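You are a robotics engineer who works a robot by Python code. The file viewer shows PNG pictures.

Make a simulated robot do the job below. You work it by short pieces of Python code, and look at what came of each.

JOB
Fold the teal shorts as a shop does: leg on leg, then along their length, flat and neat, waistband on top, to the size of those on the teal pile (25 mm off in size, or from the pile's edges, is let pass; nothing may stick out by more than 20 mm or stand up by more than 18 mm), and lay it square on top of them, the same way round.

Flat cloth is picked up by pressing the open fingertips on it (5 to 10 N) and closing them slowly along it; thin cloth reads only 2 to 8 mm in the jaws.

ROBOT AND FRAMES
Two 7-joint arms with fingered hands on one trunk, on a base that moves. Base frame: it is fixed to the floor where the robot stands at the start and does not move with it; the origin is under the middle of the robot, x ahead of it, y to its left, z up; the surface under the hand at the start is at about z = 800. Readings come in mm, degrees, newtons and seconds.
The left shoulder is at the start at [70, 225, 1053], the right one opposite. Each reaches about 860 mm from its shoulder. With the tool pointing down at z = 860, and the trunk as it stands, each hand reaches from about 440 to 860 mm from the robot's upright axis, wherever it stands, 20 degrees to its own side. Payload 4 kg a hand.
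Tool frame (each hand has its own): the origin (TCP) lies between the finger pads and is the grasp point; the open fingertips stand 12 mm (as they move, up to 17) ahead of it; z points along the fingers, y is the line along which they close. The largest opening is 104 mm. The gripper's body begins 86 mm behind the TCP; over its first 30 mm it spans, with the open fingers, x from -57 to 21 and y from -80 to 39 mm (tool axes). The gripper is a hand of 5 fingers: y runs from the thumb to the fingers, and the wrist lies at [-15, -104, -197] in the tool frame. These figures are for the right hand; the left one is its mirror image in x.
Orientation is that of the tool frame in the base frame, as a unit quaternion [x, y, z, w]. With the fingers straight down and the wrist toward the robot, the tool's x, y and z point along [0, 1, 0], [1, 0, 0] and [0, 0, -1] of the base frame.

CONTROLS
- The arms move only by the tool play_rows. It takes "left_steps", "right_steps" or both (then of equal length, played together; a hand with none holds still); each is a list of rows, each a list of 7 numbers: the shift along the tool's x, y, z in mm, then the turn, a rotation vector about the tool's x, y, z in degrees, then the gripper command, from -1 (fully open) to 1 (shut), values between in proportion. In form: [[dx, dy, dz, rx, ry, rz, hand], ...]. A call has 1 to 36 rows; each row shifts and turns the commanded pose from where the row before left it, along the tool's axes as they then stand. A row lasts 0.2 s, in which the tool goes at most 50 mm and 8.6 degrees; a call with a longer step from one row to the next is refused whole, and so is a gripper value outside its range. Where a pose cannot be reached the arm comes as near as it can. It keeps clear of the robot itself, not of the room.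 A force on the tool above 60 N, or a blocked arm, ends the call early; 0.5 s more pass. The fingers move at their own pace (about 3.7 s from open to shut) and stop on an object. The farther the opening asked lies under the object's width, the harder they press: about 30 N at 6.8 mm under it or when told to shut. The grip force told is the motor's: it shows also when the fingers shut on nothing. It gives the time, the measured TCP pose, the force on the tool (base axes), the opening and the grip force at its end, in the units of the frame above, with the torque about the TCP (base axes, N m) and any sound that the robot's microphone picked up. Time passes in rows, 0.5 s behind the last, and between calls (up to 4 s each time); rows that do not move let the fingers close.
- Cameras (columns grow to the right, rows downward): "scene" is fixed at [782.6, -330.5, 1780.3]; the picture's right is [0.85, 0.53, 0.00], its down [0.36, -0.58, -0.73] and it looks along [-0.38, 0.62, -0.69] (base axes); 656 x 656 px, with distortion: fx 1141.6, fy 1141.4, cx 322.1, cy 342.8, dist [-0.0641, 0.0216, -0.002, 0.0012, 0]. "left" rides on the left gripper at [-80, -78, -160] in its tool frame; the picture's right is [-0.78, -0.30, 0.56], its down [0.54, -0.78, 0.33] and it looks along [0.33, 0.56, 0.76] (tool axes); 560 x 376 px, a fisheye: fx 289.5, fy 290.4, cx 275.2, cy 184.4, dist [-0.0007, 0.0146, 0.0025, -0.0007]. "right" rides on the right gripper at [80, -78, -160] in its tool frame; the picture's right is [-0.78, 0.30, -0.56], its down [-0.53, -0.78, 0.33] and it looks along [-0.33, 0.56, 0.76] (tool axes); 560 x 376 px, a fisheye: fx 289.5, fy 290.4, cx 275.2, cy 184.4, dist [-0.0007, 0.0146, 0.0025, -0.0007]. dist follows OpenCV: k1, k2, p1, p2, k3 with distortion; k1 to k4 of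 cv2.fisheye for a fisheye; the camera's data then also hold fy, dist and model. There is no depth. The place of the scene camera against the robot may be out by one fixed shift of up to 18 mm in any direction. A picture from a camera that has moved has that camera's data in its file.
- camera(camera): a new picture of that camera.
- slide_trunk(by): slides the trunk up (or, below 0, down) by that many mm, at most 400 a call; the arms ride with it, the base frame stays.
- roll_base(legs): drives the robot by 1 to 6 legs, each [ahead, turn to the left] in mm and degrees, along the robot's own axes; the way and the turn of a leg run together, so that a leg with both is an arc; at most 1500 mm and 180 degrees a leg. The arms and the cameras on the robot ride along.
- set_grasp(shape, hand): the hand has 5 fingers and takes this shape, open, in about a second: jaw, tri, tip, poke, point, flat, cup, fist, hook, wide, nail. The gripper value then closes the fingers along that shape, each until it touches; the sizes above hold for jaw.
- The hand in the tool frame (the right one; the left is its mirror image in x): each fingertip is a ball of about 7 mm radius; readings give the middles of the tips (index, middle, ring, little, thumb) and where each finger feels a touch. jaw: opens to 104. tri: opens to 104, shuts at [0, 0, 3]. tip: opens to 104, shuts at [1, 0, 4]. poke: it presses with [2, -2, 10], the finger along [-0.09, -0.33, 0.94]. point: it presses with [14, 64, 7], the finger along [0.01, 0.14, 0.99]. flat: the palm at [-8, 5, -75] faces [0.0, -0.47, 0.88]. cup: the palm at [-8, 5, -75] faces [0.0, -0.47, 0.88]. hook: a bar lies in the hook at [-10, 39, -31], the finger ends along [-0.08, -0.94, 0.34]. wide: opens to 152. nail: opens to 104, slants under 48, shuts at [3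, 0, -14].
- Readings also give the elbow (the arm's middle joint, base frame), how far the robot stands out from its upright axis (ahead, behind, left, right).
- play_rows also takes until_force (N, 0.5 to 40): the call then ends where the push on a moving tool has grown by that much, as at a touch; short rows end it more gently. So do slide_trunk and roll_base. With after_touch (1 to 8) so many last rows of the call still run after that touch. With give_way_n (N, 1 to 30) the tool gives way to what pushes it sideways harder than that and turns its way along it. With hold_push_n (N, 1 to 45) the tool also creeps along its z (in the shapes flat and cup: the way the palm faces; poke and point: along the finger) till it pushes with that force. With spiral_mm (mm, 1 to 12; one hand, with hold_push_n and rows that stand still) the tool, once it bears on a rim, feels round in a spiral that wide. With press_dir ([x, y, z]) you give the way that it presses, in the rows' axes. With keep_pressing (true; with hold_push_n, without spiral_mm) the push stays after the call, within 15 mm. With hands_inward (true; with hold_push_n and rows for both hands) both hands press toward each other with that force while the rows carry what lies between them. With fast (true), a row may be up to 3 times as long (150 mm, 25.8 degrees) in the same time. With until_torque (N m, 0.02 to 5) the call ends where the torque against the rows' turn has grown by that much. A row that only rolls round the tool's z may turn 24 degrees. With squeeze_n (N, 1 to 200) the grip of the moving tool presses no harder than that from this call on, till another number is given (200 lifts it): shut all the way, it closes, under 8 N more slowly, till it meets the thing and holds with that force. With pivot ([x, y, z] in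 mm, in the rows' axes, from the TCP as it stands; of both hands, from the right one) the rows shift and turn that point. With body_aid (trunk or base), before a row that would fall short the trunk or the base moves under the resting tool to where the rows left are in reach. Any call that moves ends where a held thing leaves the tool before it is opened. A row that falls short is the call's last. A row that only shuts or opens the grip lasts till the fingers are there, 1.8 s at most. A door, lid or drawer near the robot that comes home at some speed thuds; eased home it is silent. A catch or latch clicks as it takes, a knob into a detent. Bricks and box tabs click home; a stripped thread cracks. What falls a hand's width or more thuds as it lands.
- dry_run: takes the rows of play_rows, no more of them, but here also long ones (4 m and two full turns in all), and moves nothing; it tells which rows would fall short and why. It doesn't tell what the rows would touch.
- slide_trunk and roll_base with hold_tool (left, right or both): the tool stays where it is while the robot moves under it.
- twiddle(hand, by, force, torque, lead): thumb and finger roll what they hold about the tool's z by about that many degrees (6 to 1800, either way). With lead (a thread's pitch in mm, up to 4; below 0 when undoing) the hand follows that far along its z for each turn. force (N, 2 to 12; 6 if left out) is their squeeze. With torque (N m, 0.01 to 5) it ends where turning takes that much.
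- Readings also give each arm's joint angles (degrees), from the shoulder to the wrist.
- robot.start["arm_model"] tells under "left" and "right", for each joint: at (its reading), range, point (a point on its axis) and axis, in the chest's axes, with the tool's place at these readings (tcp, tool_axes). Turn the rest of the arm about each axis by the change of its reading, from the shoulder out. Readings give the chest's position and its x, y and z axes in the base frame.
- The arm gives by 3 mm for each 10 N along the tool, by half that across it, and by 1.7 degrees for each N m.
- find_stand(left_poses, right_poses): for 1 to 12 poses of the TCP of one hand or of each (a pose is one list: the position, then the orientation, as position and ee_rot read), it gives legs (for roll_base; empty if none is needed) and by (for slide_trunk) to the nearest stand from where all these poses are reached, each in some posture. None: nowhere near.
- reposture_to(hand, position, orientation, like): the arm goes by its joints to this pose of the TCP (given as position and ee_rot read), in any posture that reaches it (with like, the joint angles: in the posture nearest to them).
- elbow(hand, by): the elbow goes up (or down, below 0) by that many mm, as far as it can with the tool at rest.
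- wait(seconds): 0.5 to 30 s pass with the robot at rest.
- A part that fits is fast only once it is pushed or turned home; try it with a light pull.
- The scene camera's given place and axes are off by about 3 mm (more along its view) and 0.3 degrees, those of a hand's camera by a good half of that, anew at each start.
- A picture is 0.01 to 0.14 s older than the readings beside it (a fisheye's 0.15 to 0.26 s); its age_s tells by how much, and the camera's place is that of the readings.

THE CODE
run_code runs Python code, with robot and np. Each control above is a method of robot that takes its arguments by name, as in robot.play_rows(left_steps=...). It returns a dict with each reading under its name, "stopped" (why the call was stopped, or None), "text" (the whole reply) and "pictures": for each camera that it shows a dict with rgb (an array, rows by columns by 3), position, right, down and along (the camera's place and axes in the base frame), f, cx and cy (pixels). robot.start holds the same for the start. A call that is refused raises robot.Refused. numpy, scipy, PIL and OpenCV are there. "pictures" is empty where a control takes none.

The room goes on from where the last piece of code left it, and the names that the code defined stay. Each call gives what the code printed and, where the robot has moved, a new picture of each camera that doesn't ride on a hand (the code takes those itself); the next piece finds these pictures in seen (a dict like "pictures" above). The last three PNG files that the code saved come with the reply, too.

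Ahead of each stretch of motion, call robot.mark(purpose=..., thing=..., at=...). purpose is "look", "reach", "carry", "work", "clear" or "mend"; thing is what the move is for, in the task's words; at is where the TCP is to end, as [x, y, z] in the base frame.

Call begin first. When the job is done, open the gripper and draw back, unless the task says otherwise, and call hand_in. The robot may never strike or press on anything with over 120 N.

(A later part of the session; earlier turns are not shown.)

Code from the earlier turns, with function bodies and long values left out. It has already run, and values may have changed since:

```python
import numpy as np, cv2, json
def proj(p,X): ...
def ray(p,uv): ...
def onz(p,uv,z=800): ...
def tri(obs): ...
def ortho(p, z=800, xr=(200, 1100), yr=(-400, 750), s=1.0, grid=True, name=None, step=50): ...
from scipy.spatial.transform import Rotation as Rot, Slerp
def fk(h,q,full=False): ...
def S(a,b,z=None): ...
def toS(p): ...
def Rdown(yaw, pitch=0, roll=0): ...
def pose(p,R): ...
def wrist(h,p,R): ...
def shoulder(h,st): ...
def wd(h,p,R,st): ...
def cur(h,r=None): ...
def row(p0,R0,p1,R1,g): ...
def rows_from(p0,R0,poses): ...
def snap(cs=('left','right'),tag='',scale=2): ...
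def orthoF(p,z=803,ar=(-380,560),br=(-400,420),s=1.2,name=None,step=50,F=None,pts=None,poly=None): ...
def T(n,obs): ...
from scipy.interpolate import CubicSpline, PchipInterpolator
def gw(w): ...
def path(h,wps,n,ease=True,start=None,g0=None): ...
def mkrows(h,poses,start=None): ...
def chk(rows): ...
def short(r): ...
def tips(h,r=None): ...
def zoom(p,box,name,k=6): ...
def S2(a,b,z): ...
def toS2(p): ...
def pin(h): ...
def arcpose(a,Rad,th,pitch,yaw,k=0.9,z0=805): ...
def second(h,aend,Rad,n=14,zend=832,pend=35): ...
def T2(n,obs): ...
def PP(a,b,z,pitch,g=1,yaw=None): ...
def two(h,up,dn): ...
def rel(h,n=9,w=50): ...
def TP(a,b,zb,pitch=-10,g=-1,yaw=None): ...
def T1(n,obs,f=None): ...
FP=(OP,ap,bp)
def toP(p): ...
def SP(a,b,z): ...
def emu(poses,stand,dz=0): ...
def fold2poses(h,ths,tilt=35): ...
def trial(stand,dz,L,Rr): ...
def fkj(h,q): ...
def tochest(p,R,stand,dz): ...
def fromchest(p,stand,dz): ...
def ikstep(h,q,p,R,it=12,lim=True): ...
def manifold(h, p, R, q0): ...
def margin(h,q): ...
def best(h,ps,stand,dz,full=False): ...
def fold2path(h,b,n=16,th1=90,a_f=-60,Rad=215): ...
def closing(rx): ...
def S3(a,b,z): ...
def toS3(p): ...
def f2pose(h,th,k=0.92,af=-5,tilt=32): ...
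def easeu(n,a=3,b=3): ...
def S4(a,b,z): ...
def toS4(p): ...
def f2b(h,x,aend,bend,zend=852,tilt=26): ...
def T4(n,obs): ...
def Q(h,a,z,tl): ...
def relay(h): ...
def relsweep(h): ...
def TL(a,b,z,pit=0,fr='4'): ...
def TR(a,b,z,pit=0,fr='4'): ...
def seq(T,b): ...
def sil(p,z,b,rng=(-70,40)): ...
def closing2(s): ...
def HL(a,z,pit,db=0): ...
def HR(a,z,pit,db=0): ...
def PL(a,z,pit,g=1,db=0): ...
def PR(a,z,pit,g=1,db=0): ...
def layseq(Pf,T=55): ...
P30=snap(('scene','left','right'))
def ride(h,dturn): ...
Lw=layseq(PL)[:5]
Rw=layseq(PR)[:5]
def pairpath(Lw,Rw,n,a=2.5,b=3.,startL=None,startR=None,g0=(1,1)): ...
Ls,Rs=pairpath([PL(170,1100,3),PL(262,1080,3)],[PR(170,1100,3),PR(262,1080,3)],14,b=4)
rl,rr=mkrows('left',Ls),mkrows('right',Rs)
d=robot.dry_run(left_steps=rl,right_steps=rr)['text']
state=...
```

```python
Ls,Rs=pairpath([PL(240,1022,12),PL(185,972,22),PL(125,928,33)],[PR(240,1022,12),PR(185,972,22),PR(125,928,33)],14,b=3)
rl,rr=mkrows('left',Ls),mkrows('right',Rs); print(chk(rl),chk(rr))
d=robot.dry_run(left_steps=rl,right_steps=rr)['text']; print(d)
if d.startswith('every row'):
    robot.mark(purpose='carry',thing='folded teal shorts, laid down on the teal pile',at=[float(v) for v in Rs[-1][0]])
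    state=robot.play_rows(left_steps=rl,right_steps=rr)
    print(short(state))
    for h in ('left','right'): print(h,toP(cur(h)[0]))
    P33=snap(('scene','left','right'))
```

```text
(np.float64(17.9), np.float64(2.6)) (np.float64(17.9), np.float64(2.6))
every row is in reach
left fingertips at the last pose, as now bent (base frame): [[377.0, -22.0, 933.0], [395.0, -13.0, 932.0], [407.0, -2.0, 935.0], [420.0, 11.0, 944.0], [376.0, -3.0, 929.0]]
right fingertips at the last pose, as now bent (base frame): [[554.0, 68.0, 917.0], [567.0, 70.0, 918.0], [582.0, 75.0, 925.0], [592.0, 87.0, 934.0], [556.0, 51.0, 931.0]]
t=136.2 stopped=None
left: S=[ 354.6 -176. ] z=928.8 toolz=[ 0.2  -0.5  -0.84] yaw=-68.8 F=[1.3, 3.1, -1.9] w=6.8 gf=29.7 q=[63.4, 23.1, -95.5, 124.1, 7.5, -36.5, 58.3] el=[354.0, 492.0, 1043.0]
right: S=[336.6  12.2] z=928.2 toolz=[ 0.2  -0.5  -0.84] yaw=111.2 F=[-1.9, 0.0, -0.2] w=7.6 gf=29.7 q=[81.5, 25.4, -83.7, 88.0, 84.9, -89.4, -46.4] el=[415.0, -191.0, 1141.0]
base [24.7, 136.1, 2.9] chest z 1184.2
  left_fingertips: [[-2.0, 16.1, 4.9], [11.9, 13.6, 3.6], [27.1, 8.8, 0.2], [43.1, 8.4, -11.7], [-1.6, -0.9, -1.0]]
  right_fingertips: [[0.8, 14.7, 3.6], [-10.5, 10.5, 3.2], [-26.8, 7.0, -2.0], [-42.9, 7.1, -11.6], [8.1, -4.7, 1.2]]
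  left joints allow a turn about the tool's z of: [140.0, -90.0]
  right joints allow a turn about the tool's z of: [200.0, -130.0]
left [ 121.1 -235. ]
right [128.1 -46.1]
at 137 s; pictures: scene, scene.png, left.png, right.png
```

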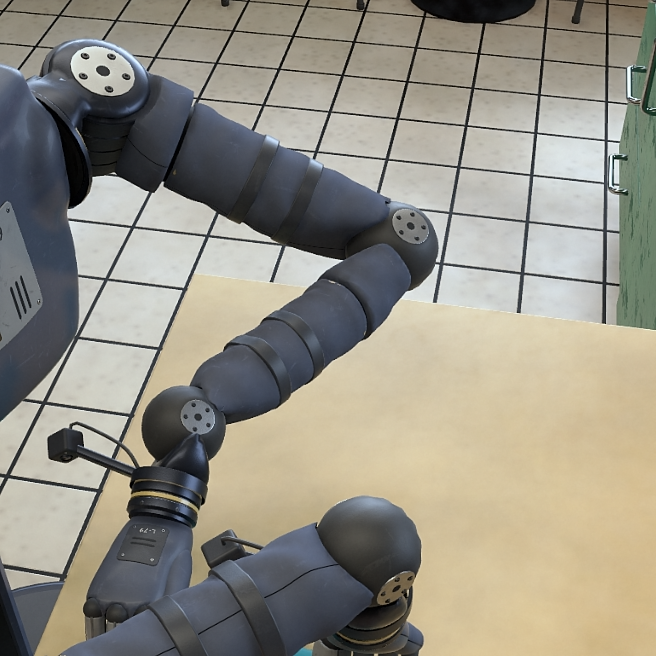

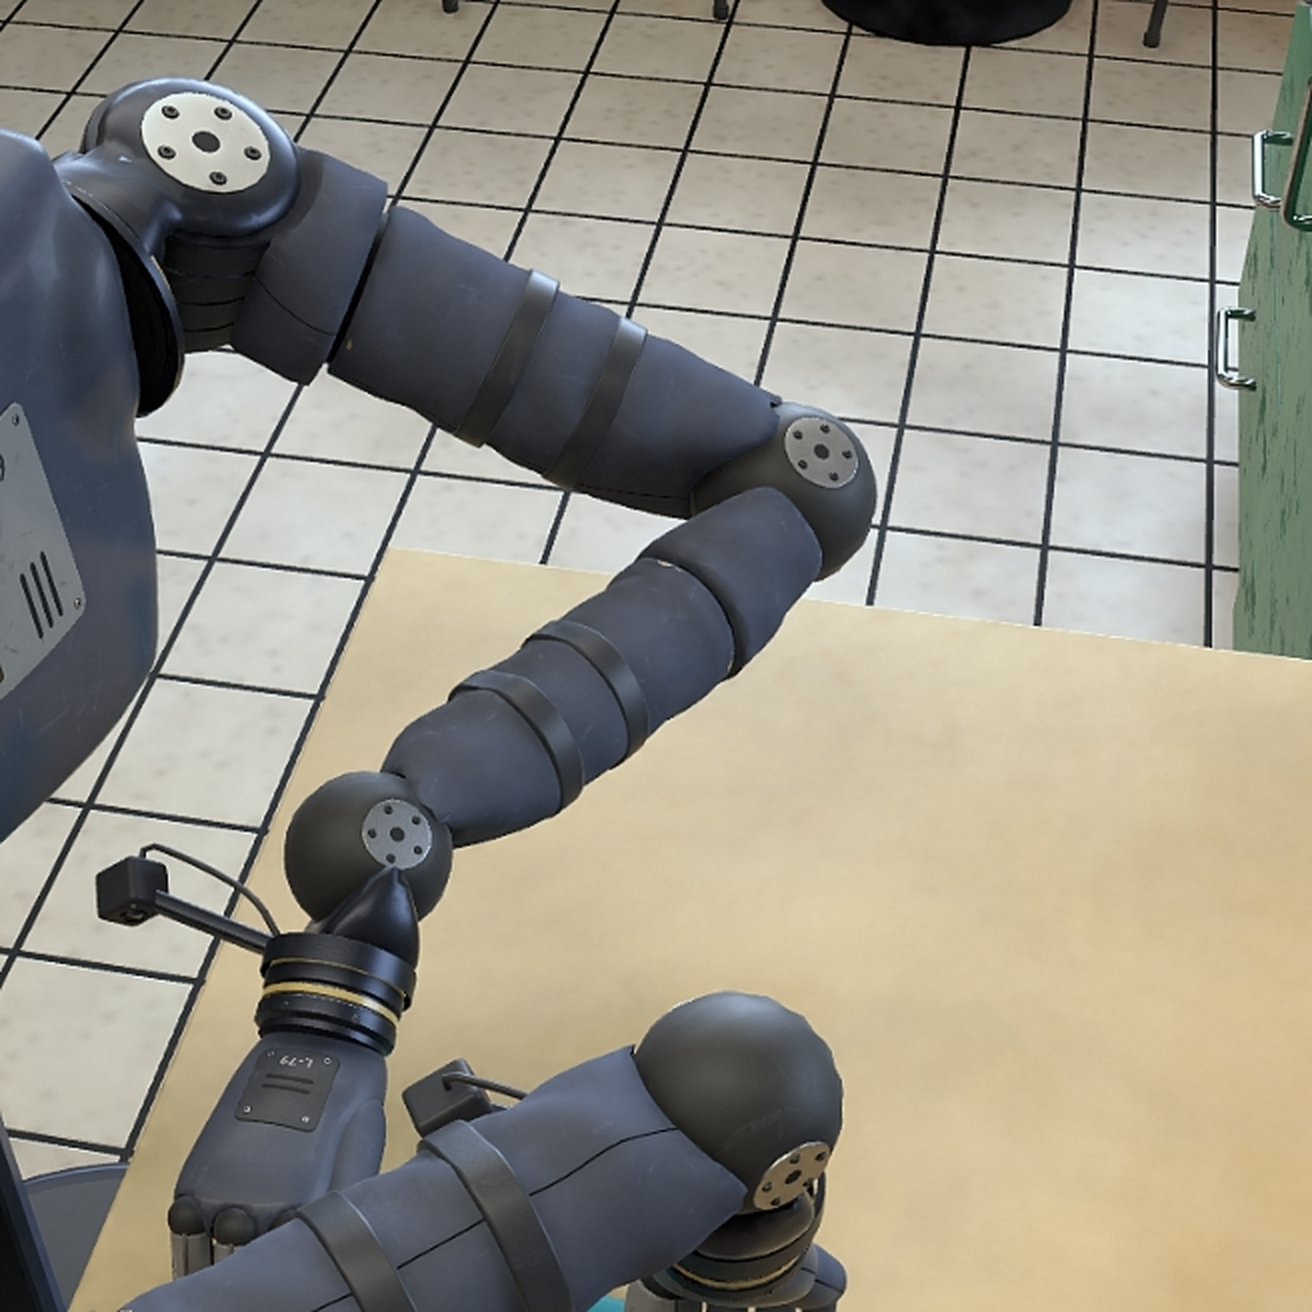

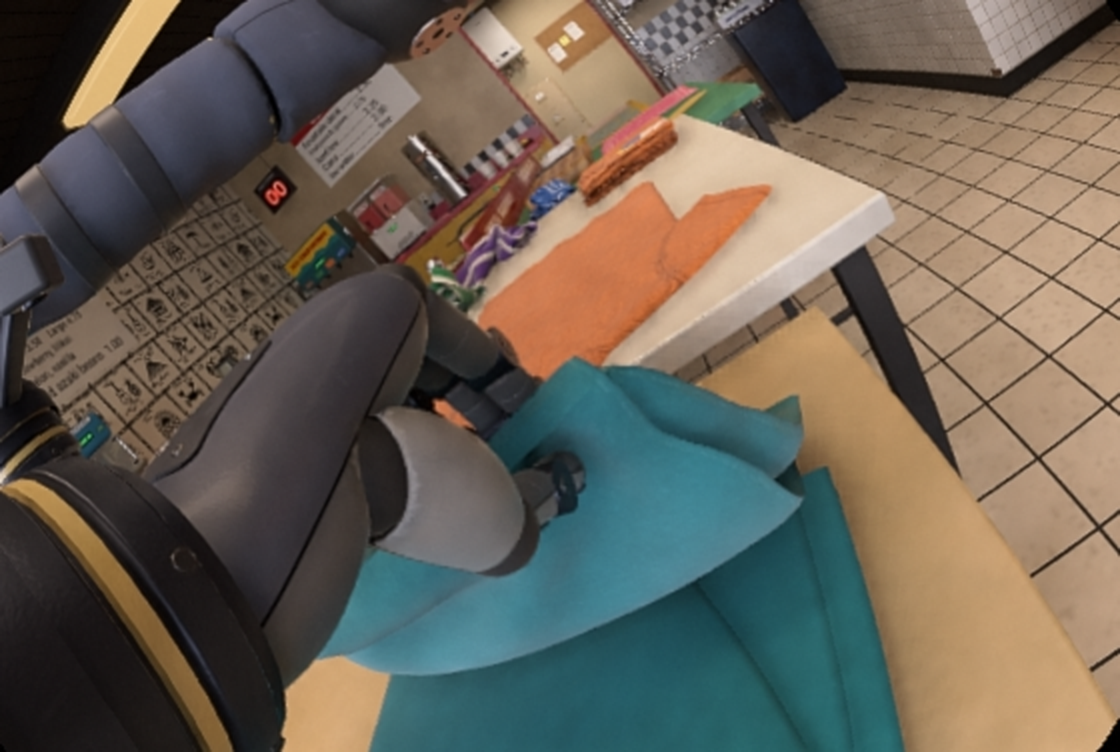

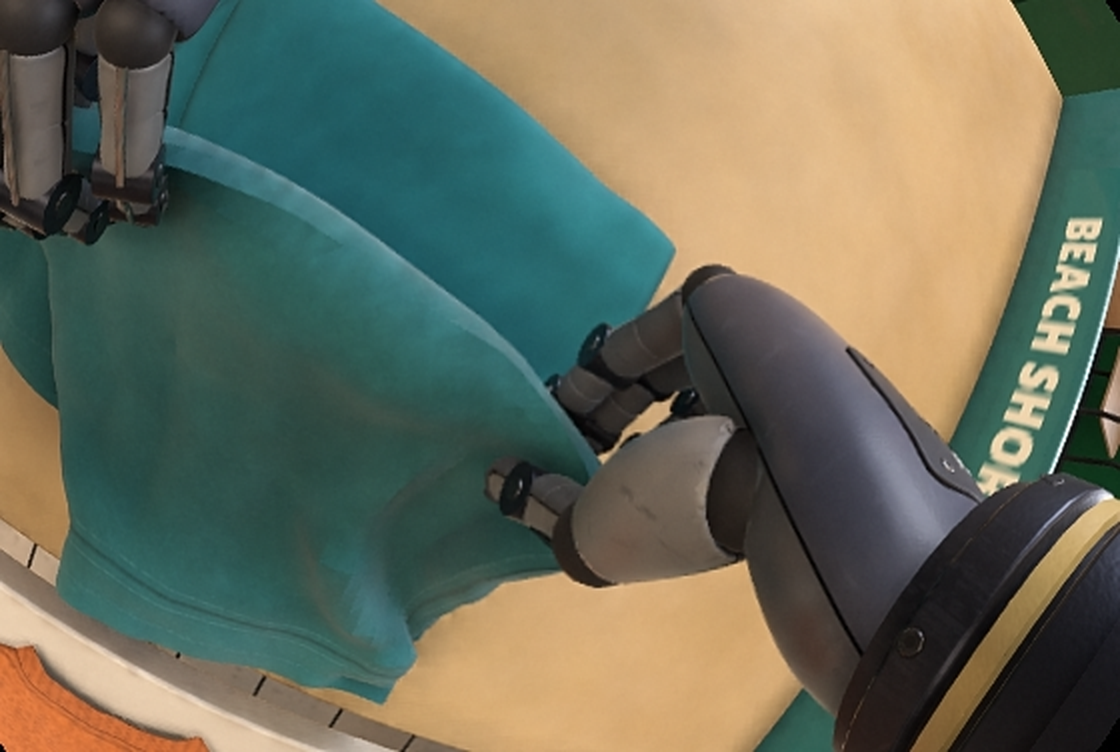

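```python
PILE=[(-8,-2),(263,-2),(254,-192),(187,-192),(187,-287),(177,-306),(-7,-272),(-8,-2)]
zoom(P33['left'],(150,160,450,376),'z1.png',4)
orthoF(P33['left'],829,(-60,360),(-380,60),2.2,'o1.png',F=FP,poly=[PILE])
orthoF(P33['right'],829,(-60,360),(-380,60),2.2,'o2.png',F=FP,poly=[PILE])
```

```text
at 137 s; pictures: z1.png, o1.png, o2.png
```

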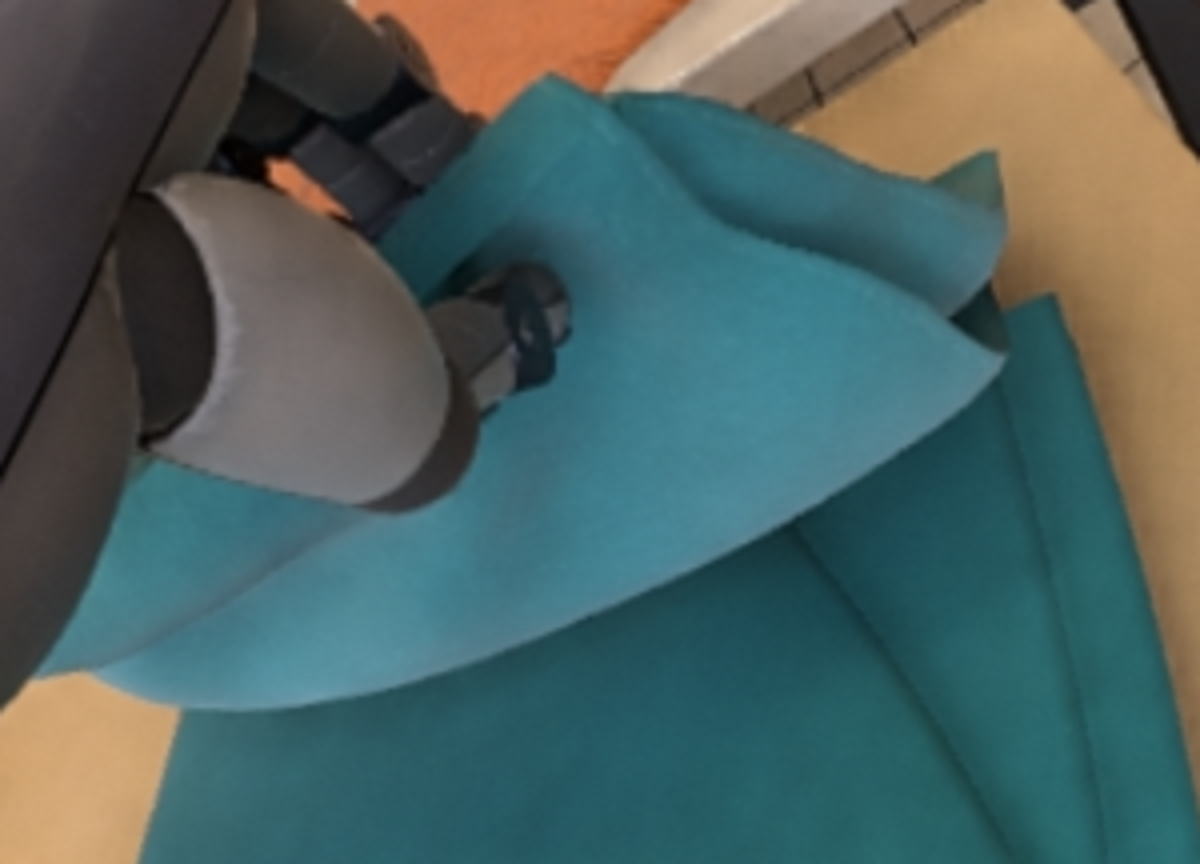

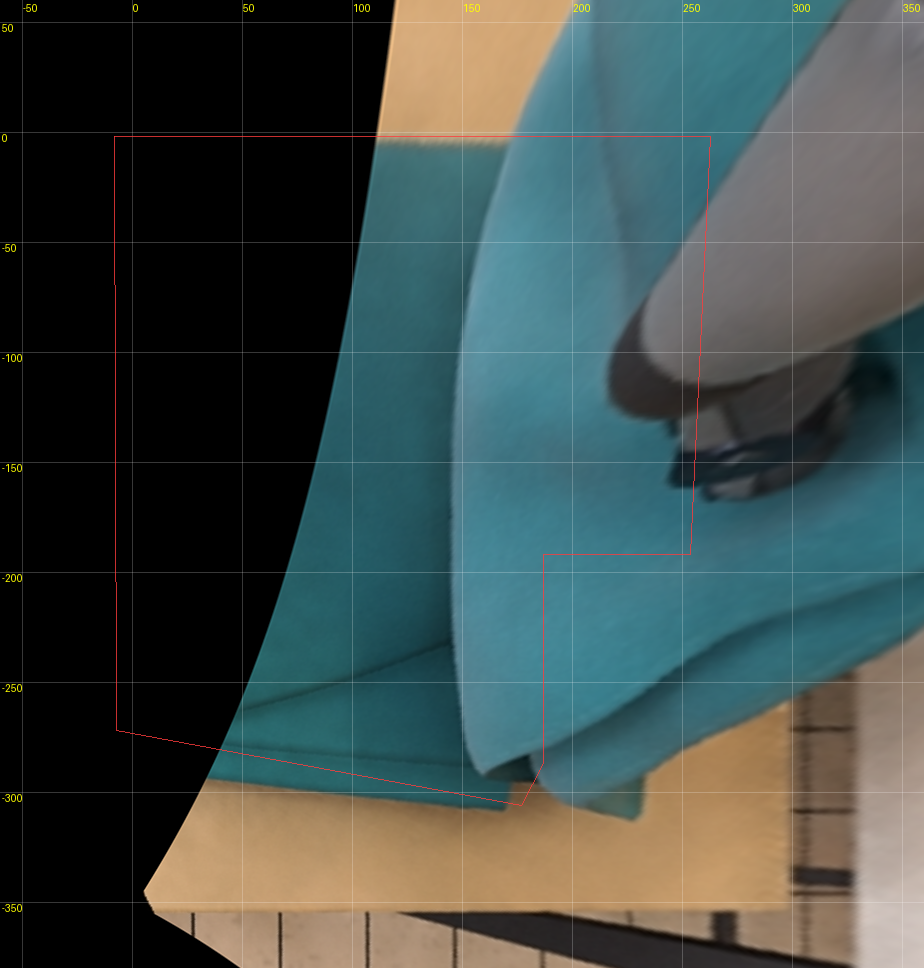

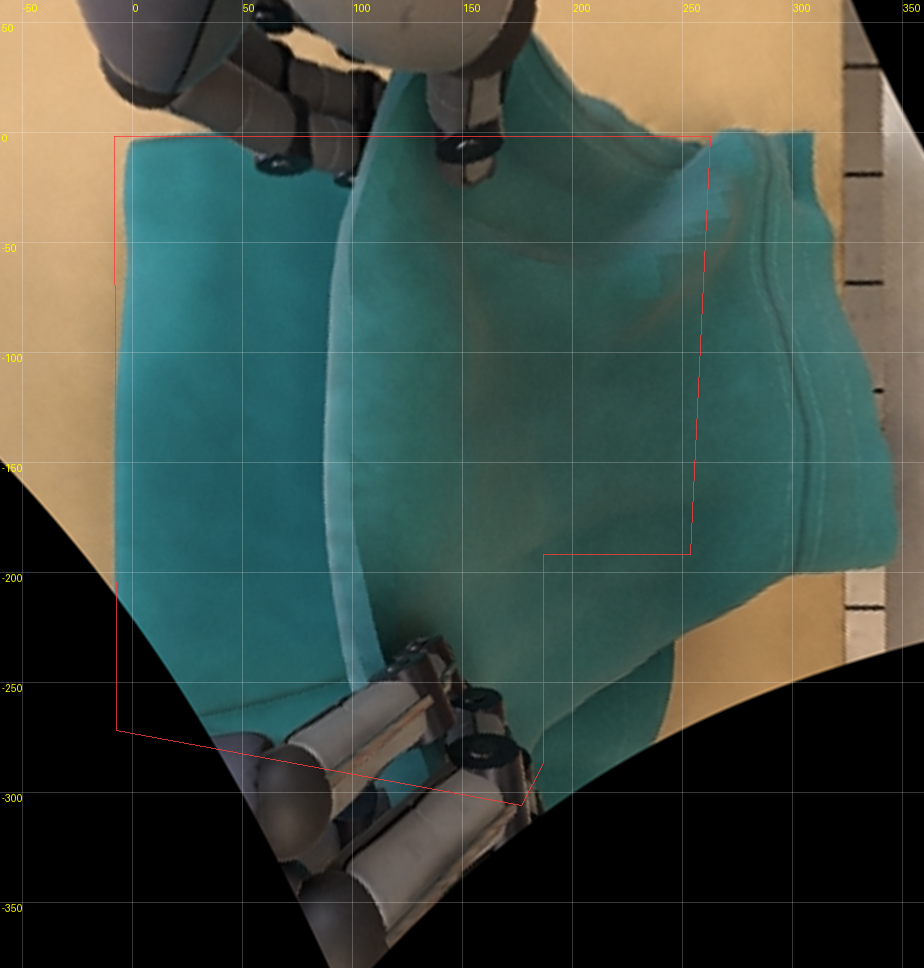

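```python
zoom(P30['scene'],(105,270,255,410),'z1.png',7)
zoom(P30['right'],(0,0,130,150),'z2.png',7)
zoom(P30['scene'],(340,310,490,470),'z3.png',7)
```

```text
at 137 s; pictures: z1.png, z2.png, z3.png
```

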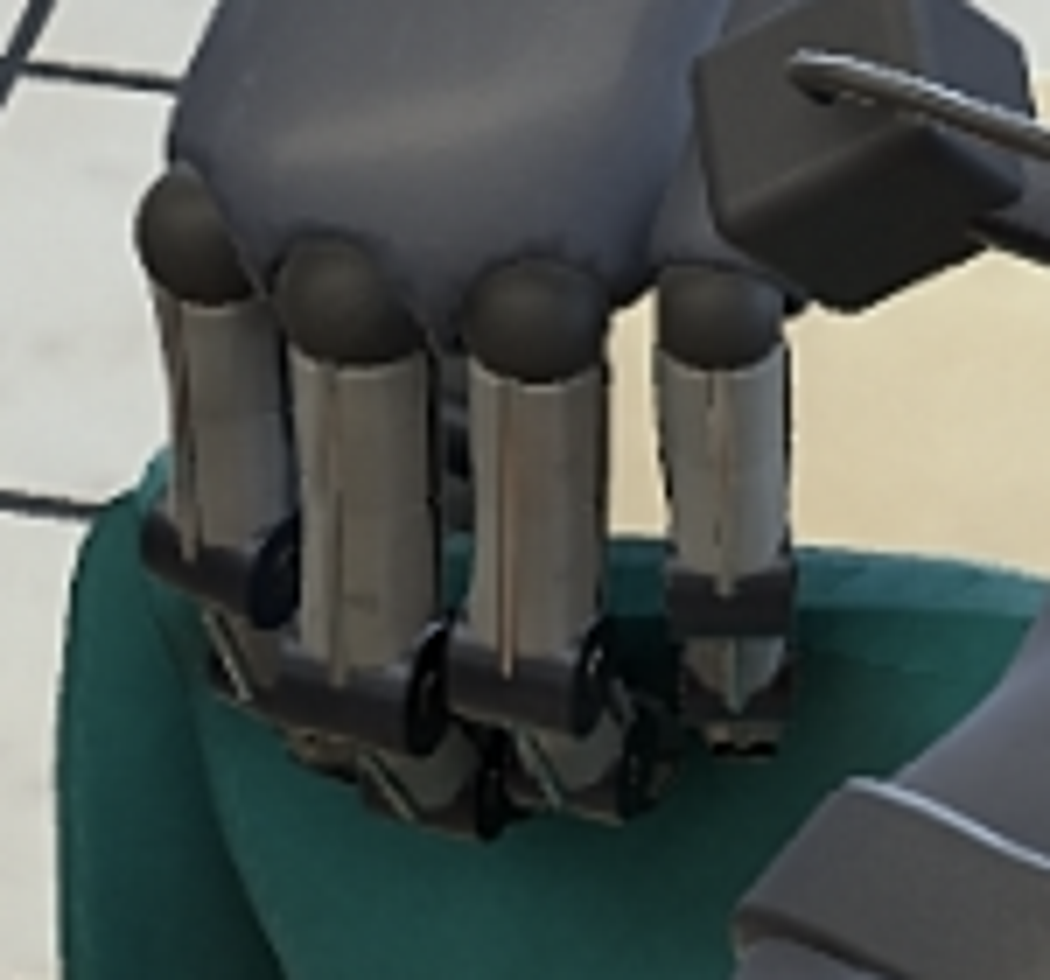

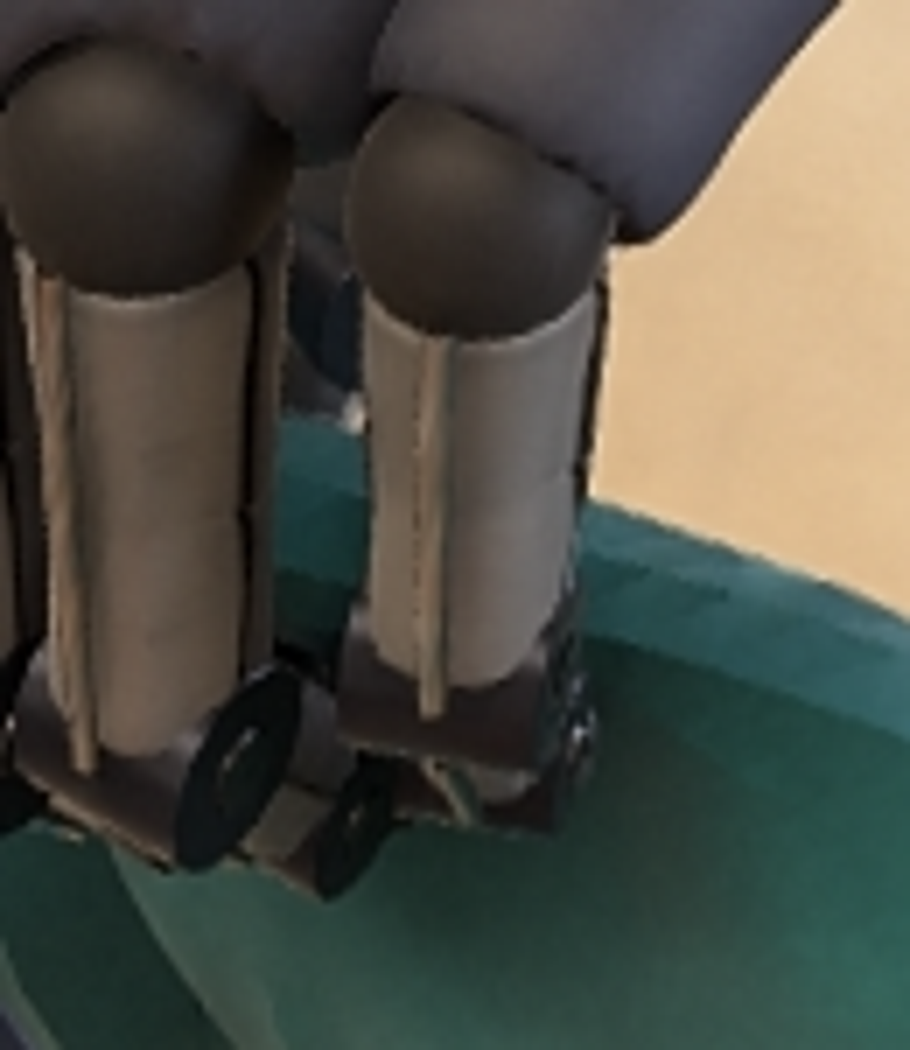

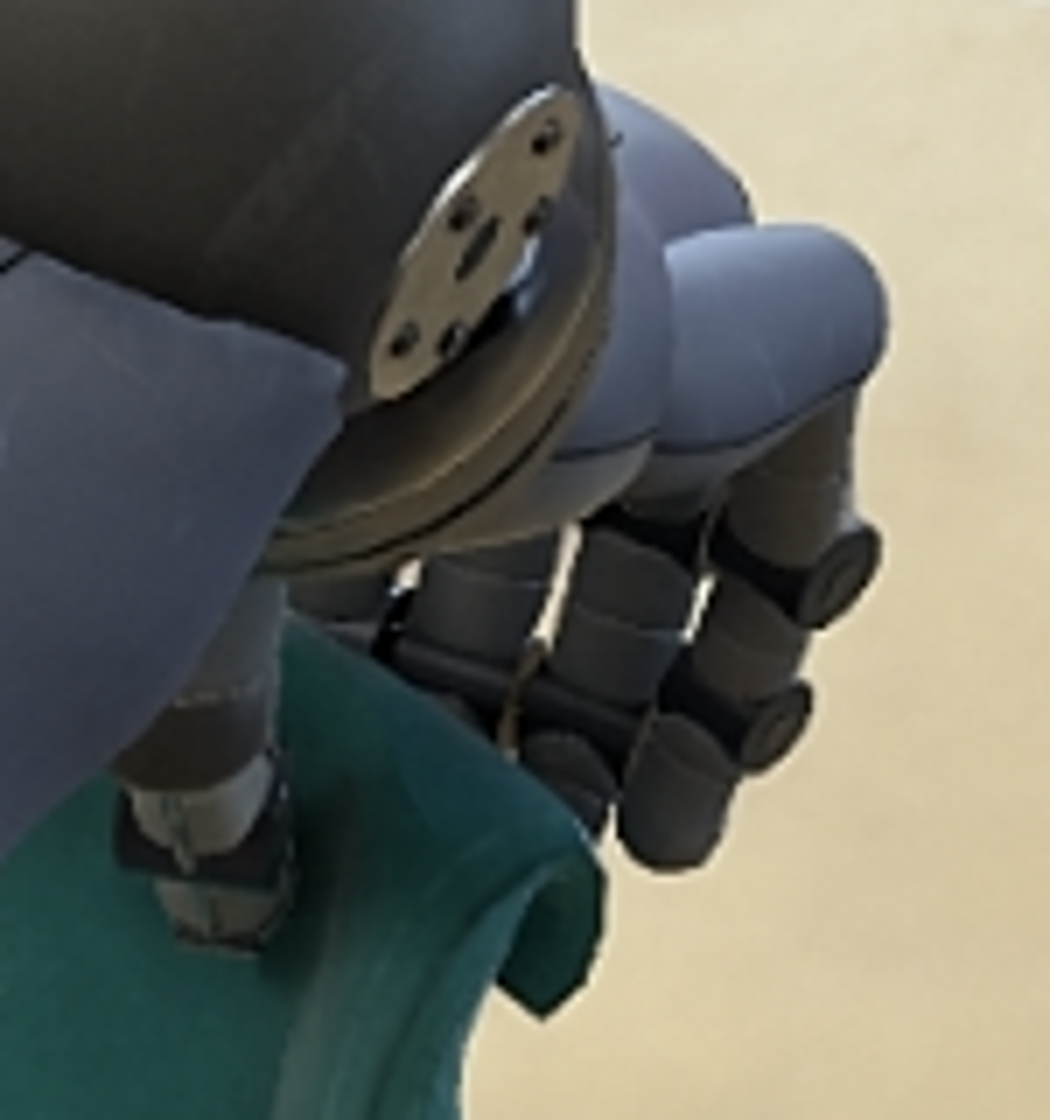

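```python
def camR(p): return np.array([p['right'],p['down'],p['along']],float).T
def toolof(h,pic):
    p,R=cur(h); c=P33[h]; Rc=R.T@camR(c); pc=R.T@(np.array(c['position'])-p)
    R2=camR(pic)@Rc.T; return np.array(pic['position'])-R2@pc,R2
_t33={h:cur(h) for h in ('left','right')}
pl,Rl=toolof('left',P30['left']); print(pl)
def zz(uv,box,k): return np.array(uv)/k+np.array(box[:2])-0.5
for n,s,r in [('knuckle mid',(535,315),(145,170)),('PIP mid',(595,675),(238,765)),('DIP mid',(635,770),(355,825)),('knuckle idx',(720,310),(480,215))]:
    X,e=tri([(P30['scene'],zz(s,(105,270),7)),(P30['right'],zz(r,(0,0),7))]); t=Rl.T@(X-pl); print(n,t.round(1),e,[ (T,round(-(t[2]*np.cos(np.radians(T))+t[1]*np.sin(np.radians(T)))-9),round(t[2]*np.sin(np.radians(T))-t[1]*np.cos(np.radians(T)))) for T in (35,45,55)])
```

```text
[ 309.97909781  191.80442665 1105.68842156]
knuckle mid [ 25.8  27.5 -78.2] [0.9, 0.9] [(35, 39, -67), (45, 27, -75), (55, 13, -80)]
PIP mid [ 35.   34.8 -34.1] [0.7, 0.7] [(35, -1, -48), (45, -10, -49), (55, -18, -48)]
DIP mid [32.8 23.5 -9. ] [0.8, 0.8] [(35, -15, -24), (45, -19, -23), (55, -23, -21)]
knuckle idx [ 43.5  16.9 -77.4] [0.7, 0.7] [(35, 45, -58), (45, 34, -67), (55, 22, -73)]
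at 137 s; pictures: none, as the robot has not moved
```

```python
Ls,Rs=pairpath([PL(85,893,44),PL(40,866,54)],[PR(85,893,44),PR(40,866,54)],10,b=3)
rl,rr=mkrows('left',Ls),mkrows('right',Rs); print(chk(rl),chk(rr))
d=robot.dry_run(left_steps=rl,right_steps=rr)['text']; print(d)
if d.startswith('every row'):
    robot.mark(purpose='carry',thing='folded teal shorts, laid down on the teal pile',at=[float(v) for v in Rs[-1][0]])
    state=robot.play_rows(left_steps=rl,right_steps=rr)
    print(short(state))
    for h in ('left','right'): print(h,toP(cur(h)[0]))
    P34=snap(('scene','left','right'))
```

```text
(np.float64(13.7), np.float64(2.6)) (np.float64(13.7), np.float64(2.6))
every row is in reach
left fingertips at the last pose, as now bent (base frame): [[351.0, 61.0, 876.0], [363.0, 69.0, 874.0], [375.0, 80.0, 873.0], [386.0, 95.0, 880.0], [346.0, 75.0, 866.0]]
right fingertips at the last pose, as now bent (base frame): [[521.0, 140.0, 852.0], [535.0, 144.0, 856.0], [550.0, 151.0, 862.0], [562.0, 165.0, 867.0], [519.0, 129.0, 870.0]]
t=139.2 stopped=None
left: S=[ 270.7 -188.1] z=866.0 toolz=[ 0.29 -0.75 -0.59] yaw=-68.8 F=[-0.6, 2.9, -1.8] w=6.5 gf=29.7 q=[13.1, 38.7, -65.3, 119.3, -29.7, 4.7, 57.0] el=[142.0, 562.0, 924.0]
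right: S=[253.6   0.3] z=865.9 toolz=[ 0.29 -0.76 -0.59] yaw=111.6 F=[-1.1, -1.4, 0.5] w=6.8 gf=29.9 q=[79.5, 2.8, -97.1, 77.5, 72.5, -95.1, -31.9] el=[429.0, -63.0, 1121.0]
base [24.7, 136.1, 2.9] chest z 1183.7
  left_fingertips: [[-2.8, 16.3, 4.8], [11.6, 13.1, 4.4], [26.2, 8.0, -0.4], [43.1, 8.4, -11.7], [-2.1, -1.6, -0.8]]
  right_fingertips: [[4.9, 14.8, 4.1], [-9.5, 9.9, 2.6], [-26.8, 7.0, -2.0], [-42.9, 7.1, -11.6], [9.6, -5.9, 1.3]]
  left joints allow a turn about the tool's z of: [240.0, -90.0]
  right joints allow a turn about the tool's z of: [120.0, -60.0]
left [  36.3 -235.9]
right [ 44.3 -47. ]
at 139 s; pictures: scene, scene.png, left.png, right.png
```

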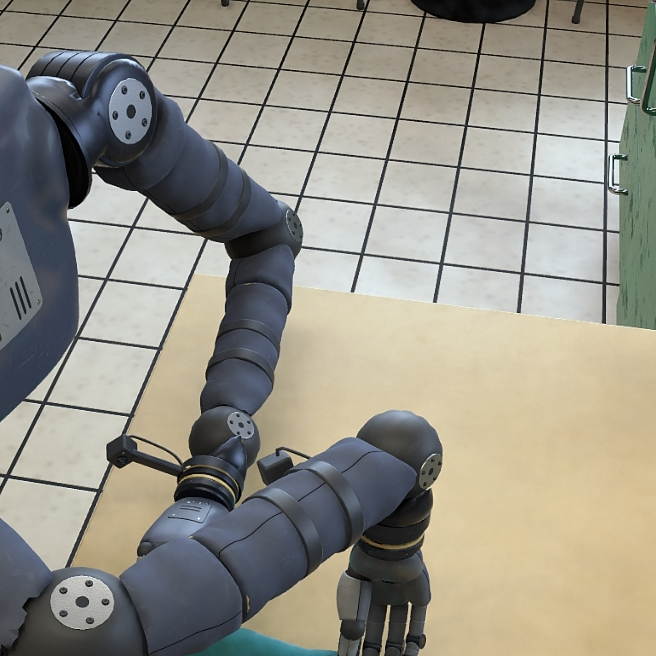

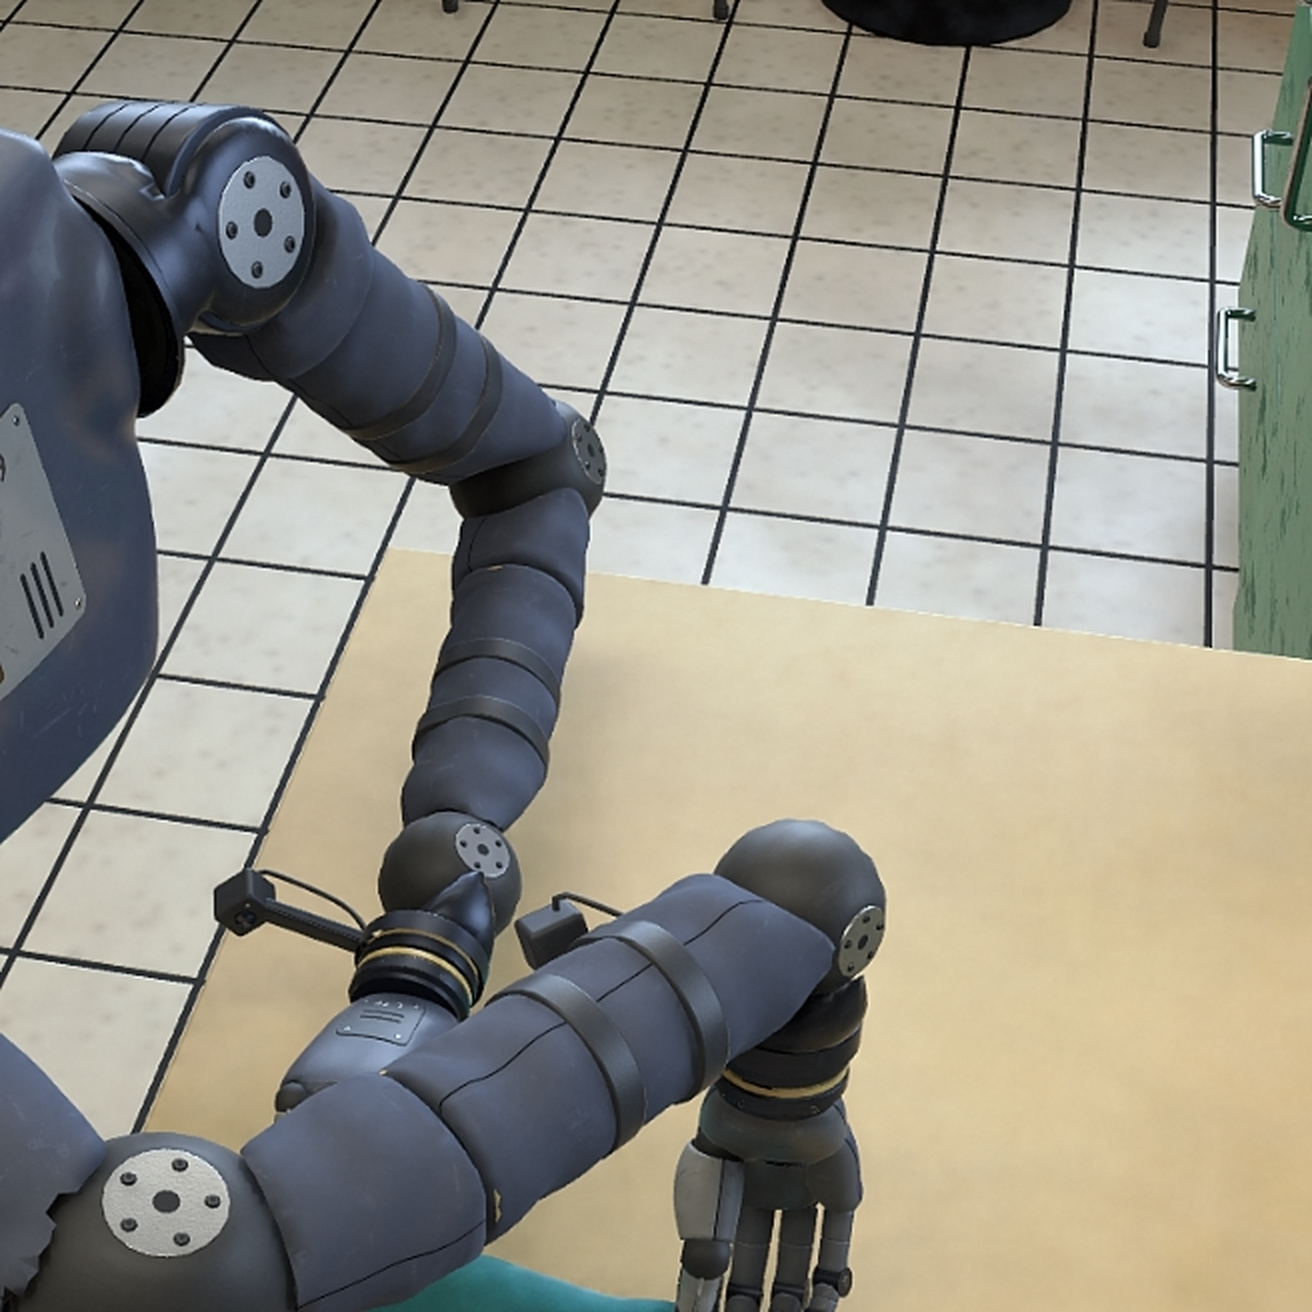

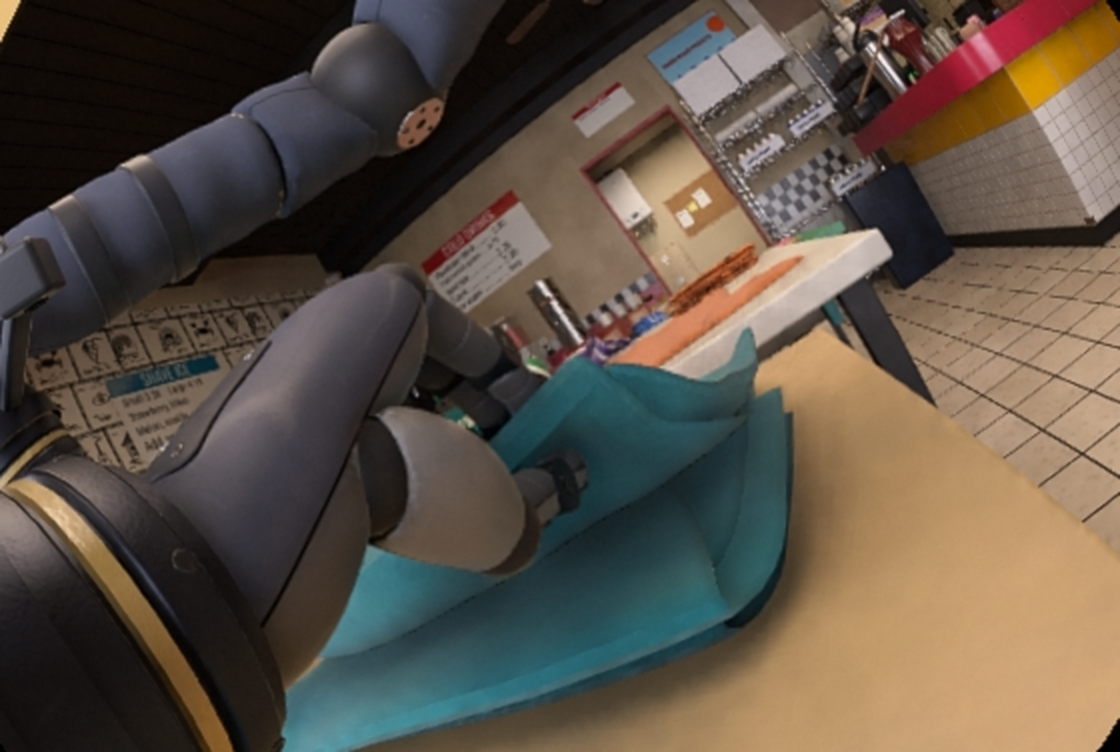

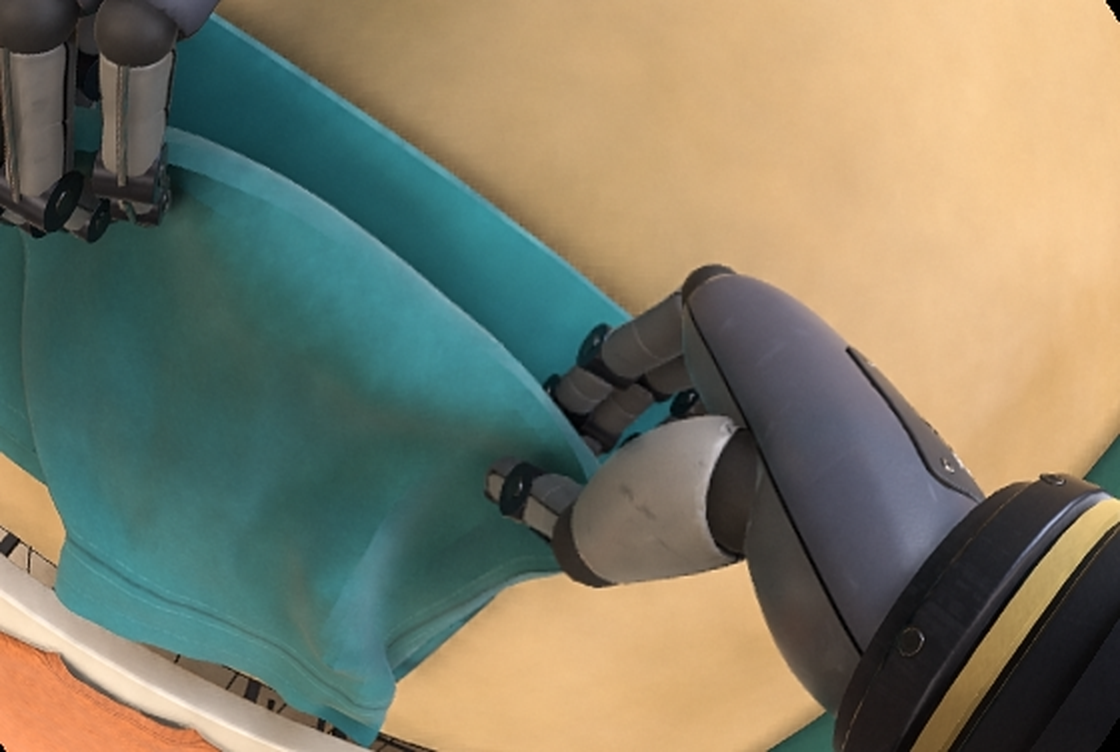

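```python
zoom(P34['left'],(230,140,430,340),'z1.png',5)
zoom(P34['right'],(0,190,300,376),'z2.png',4)
orthoF(P34['right'],840,(-60,360),(-380,60),2.2,'o2.png',F=FP,poly=[PILE])
for h in ('left','right'): print(h,toP(P34[h]['position']),P34[h]['position'][2])
```

```text
left [-137.9 -315.9] 897.3
right [ -38.7 -125.6] 1023.4
at 139 s; pictures: z1.png, z2.png, o2.png
```

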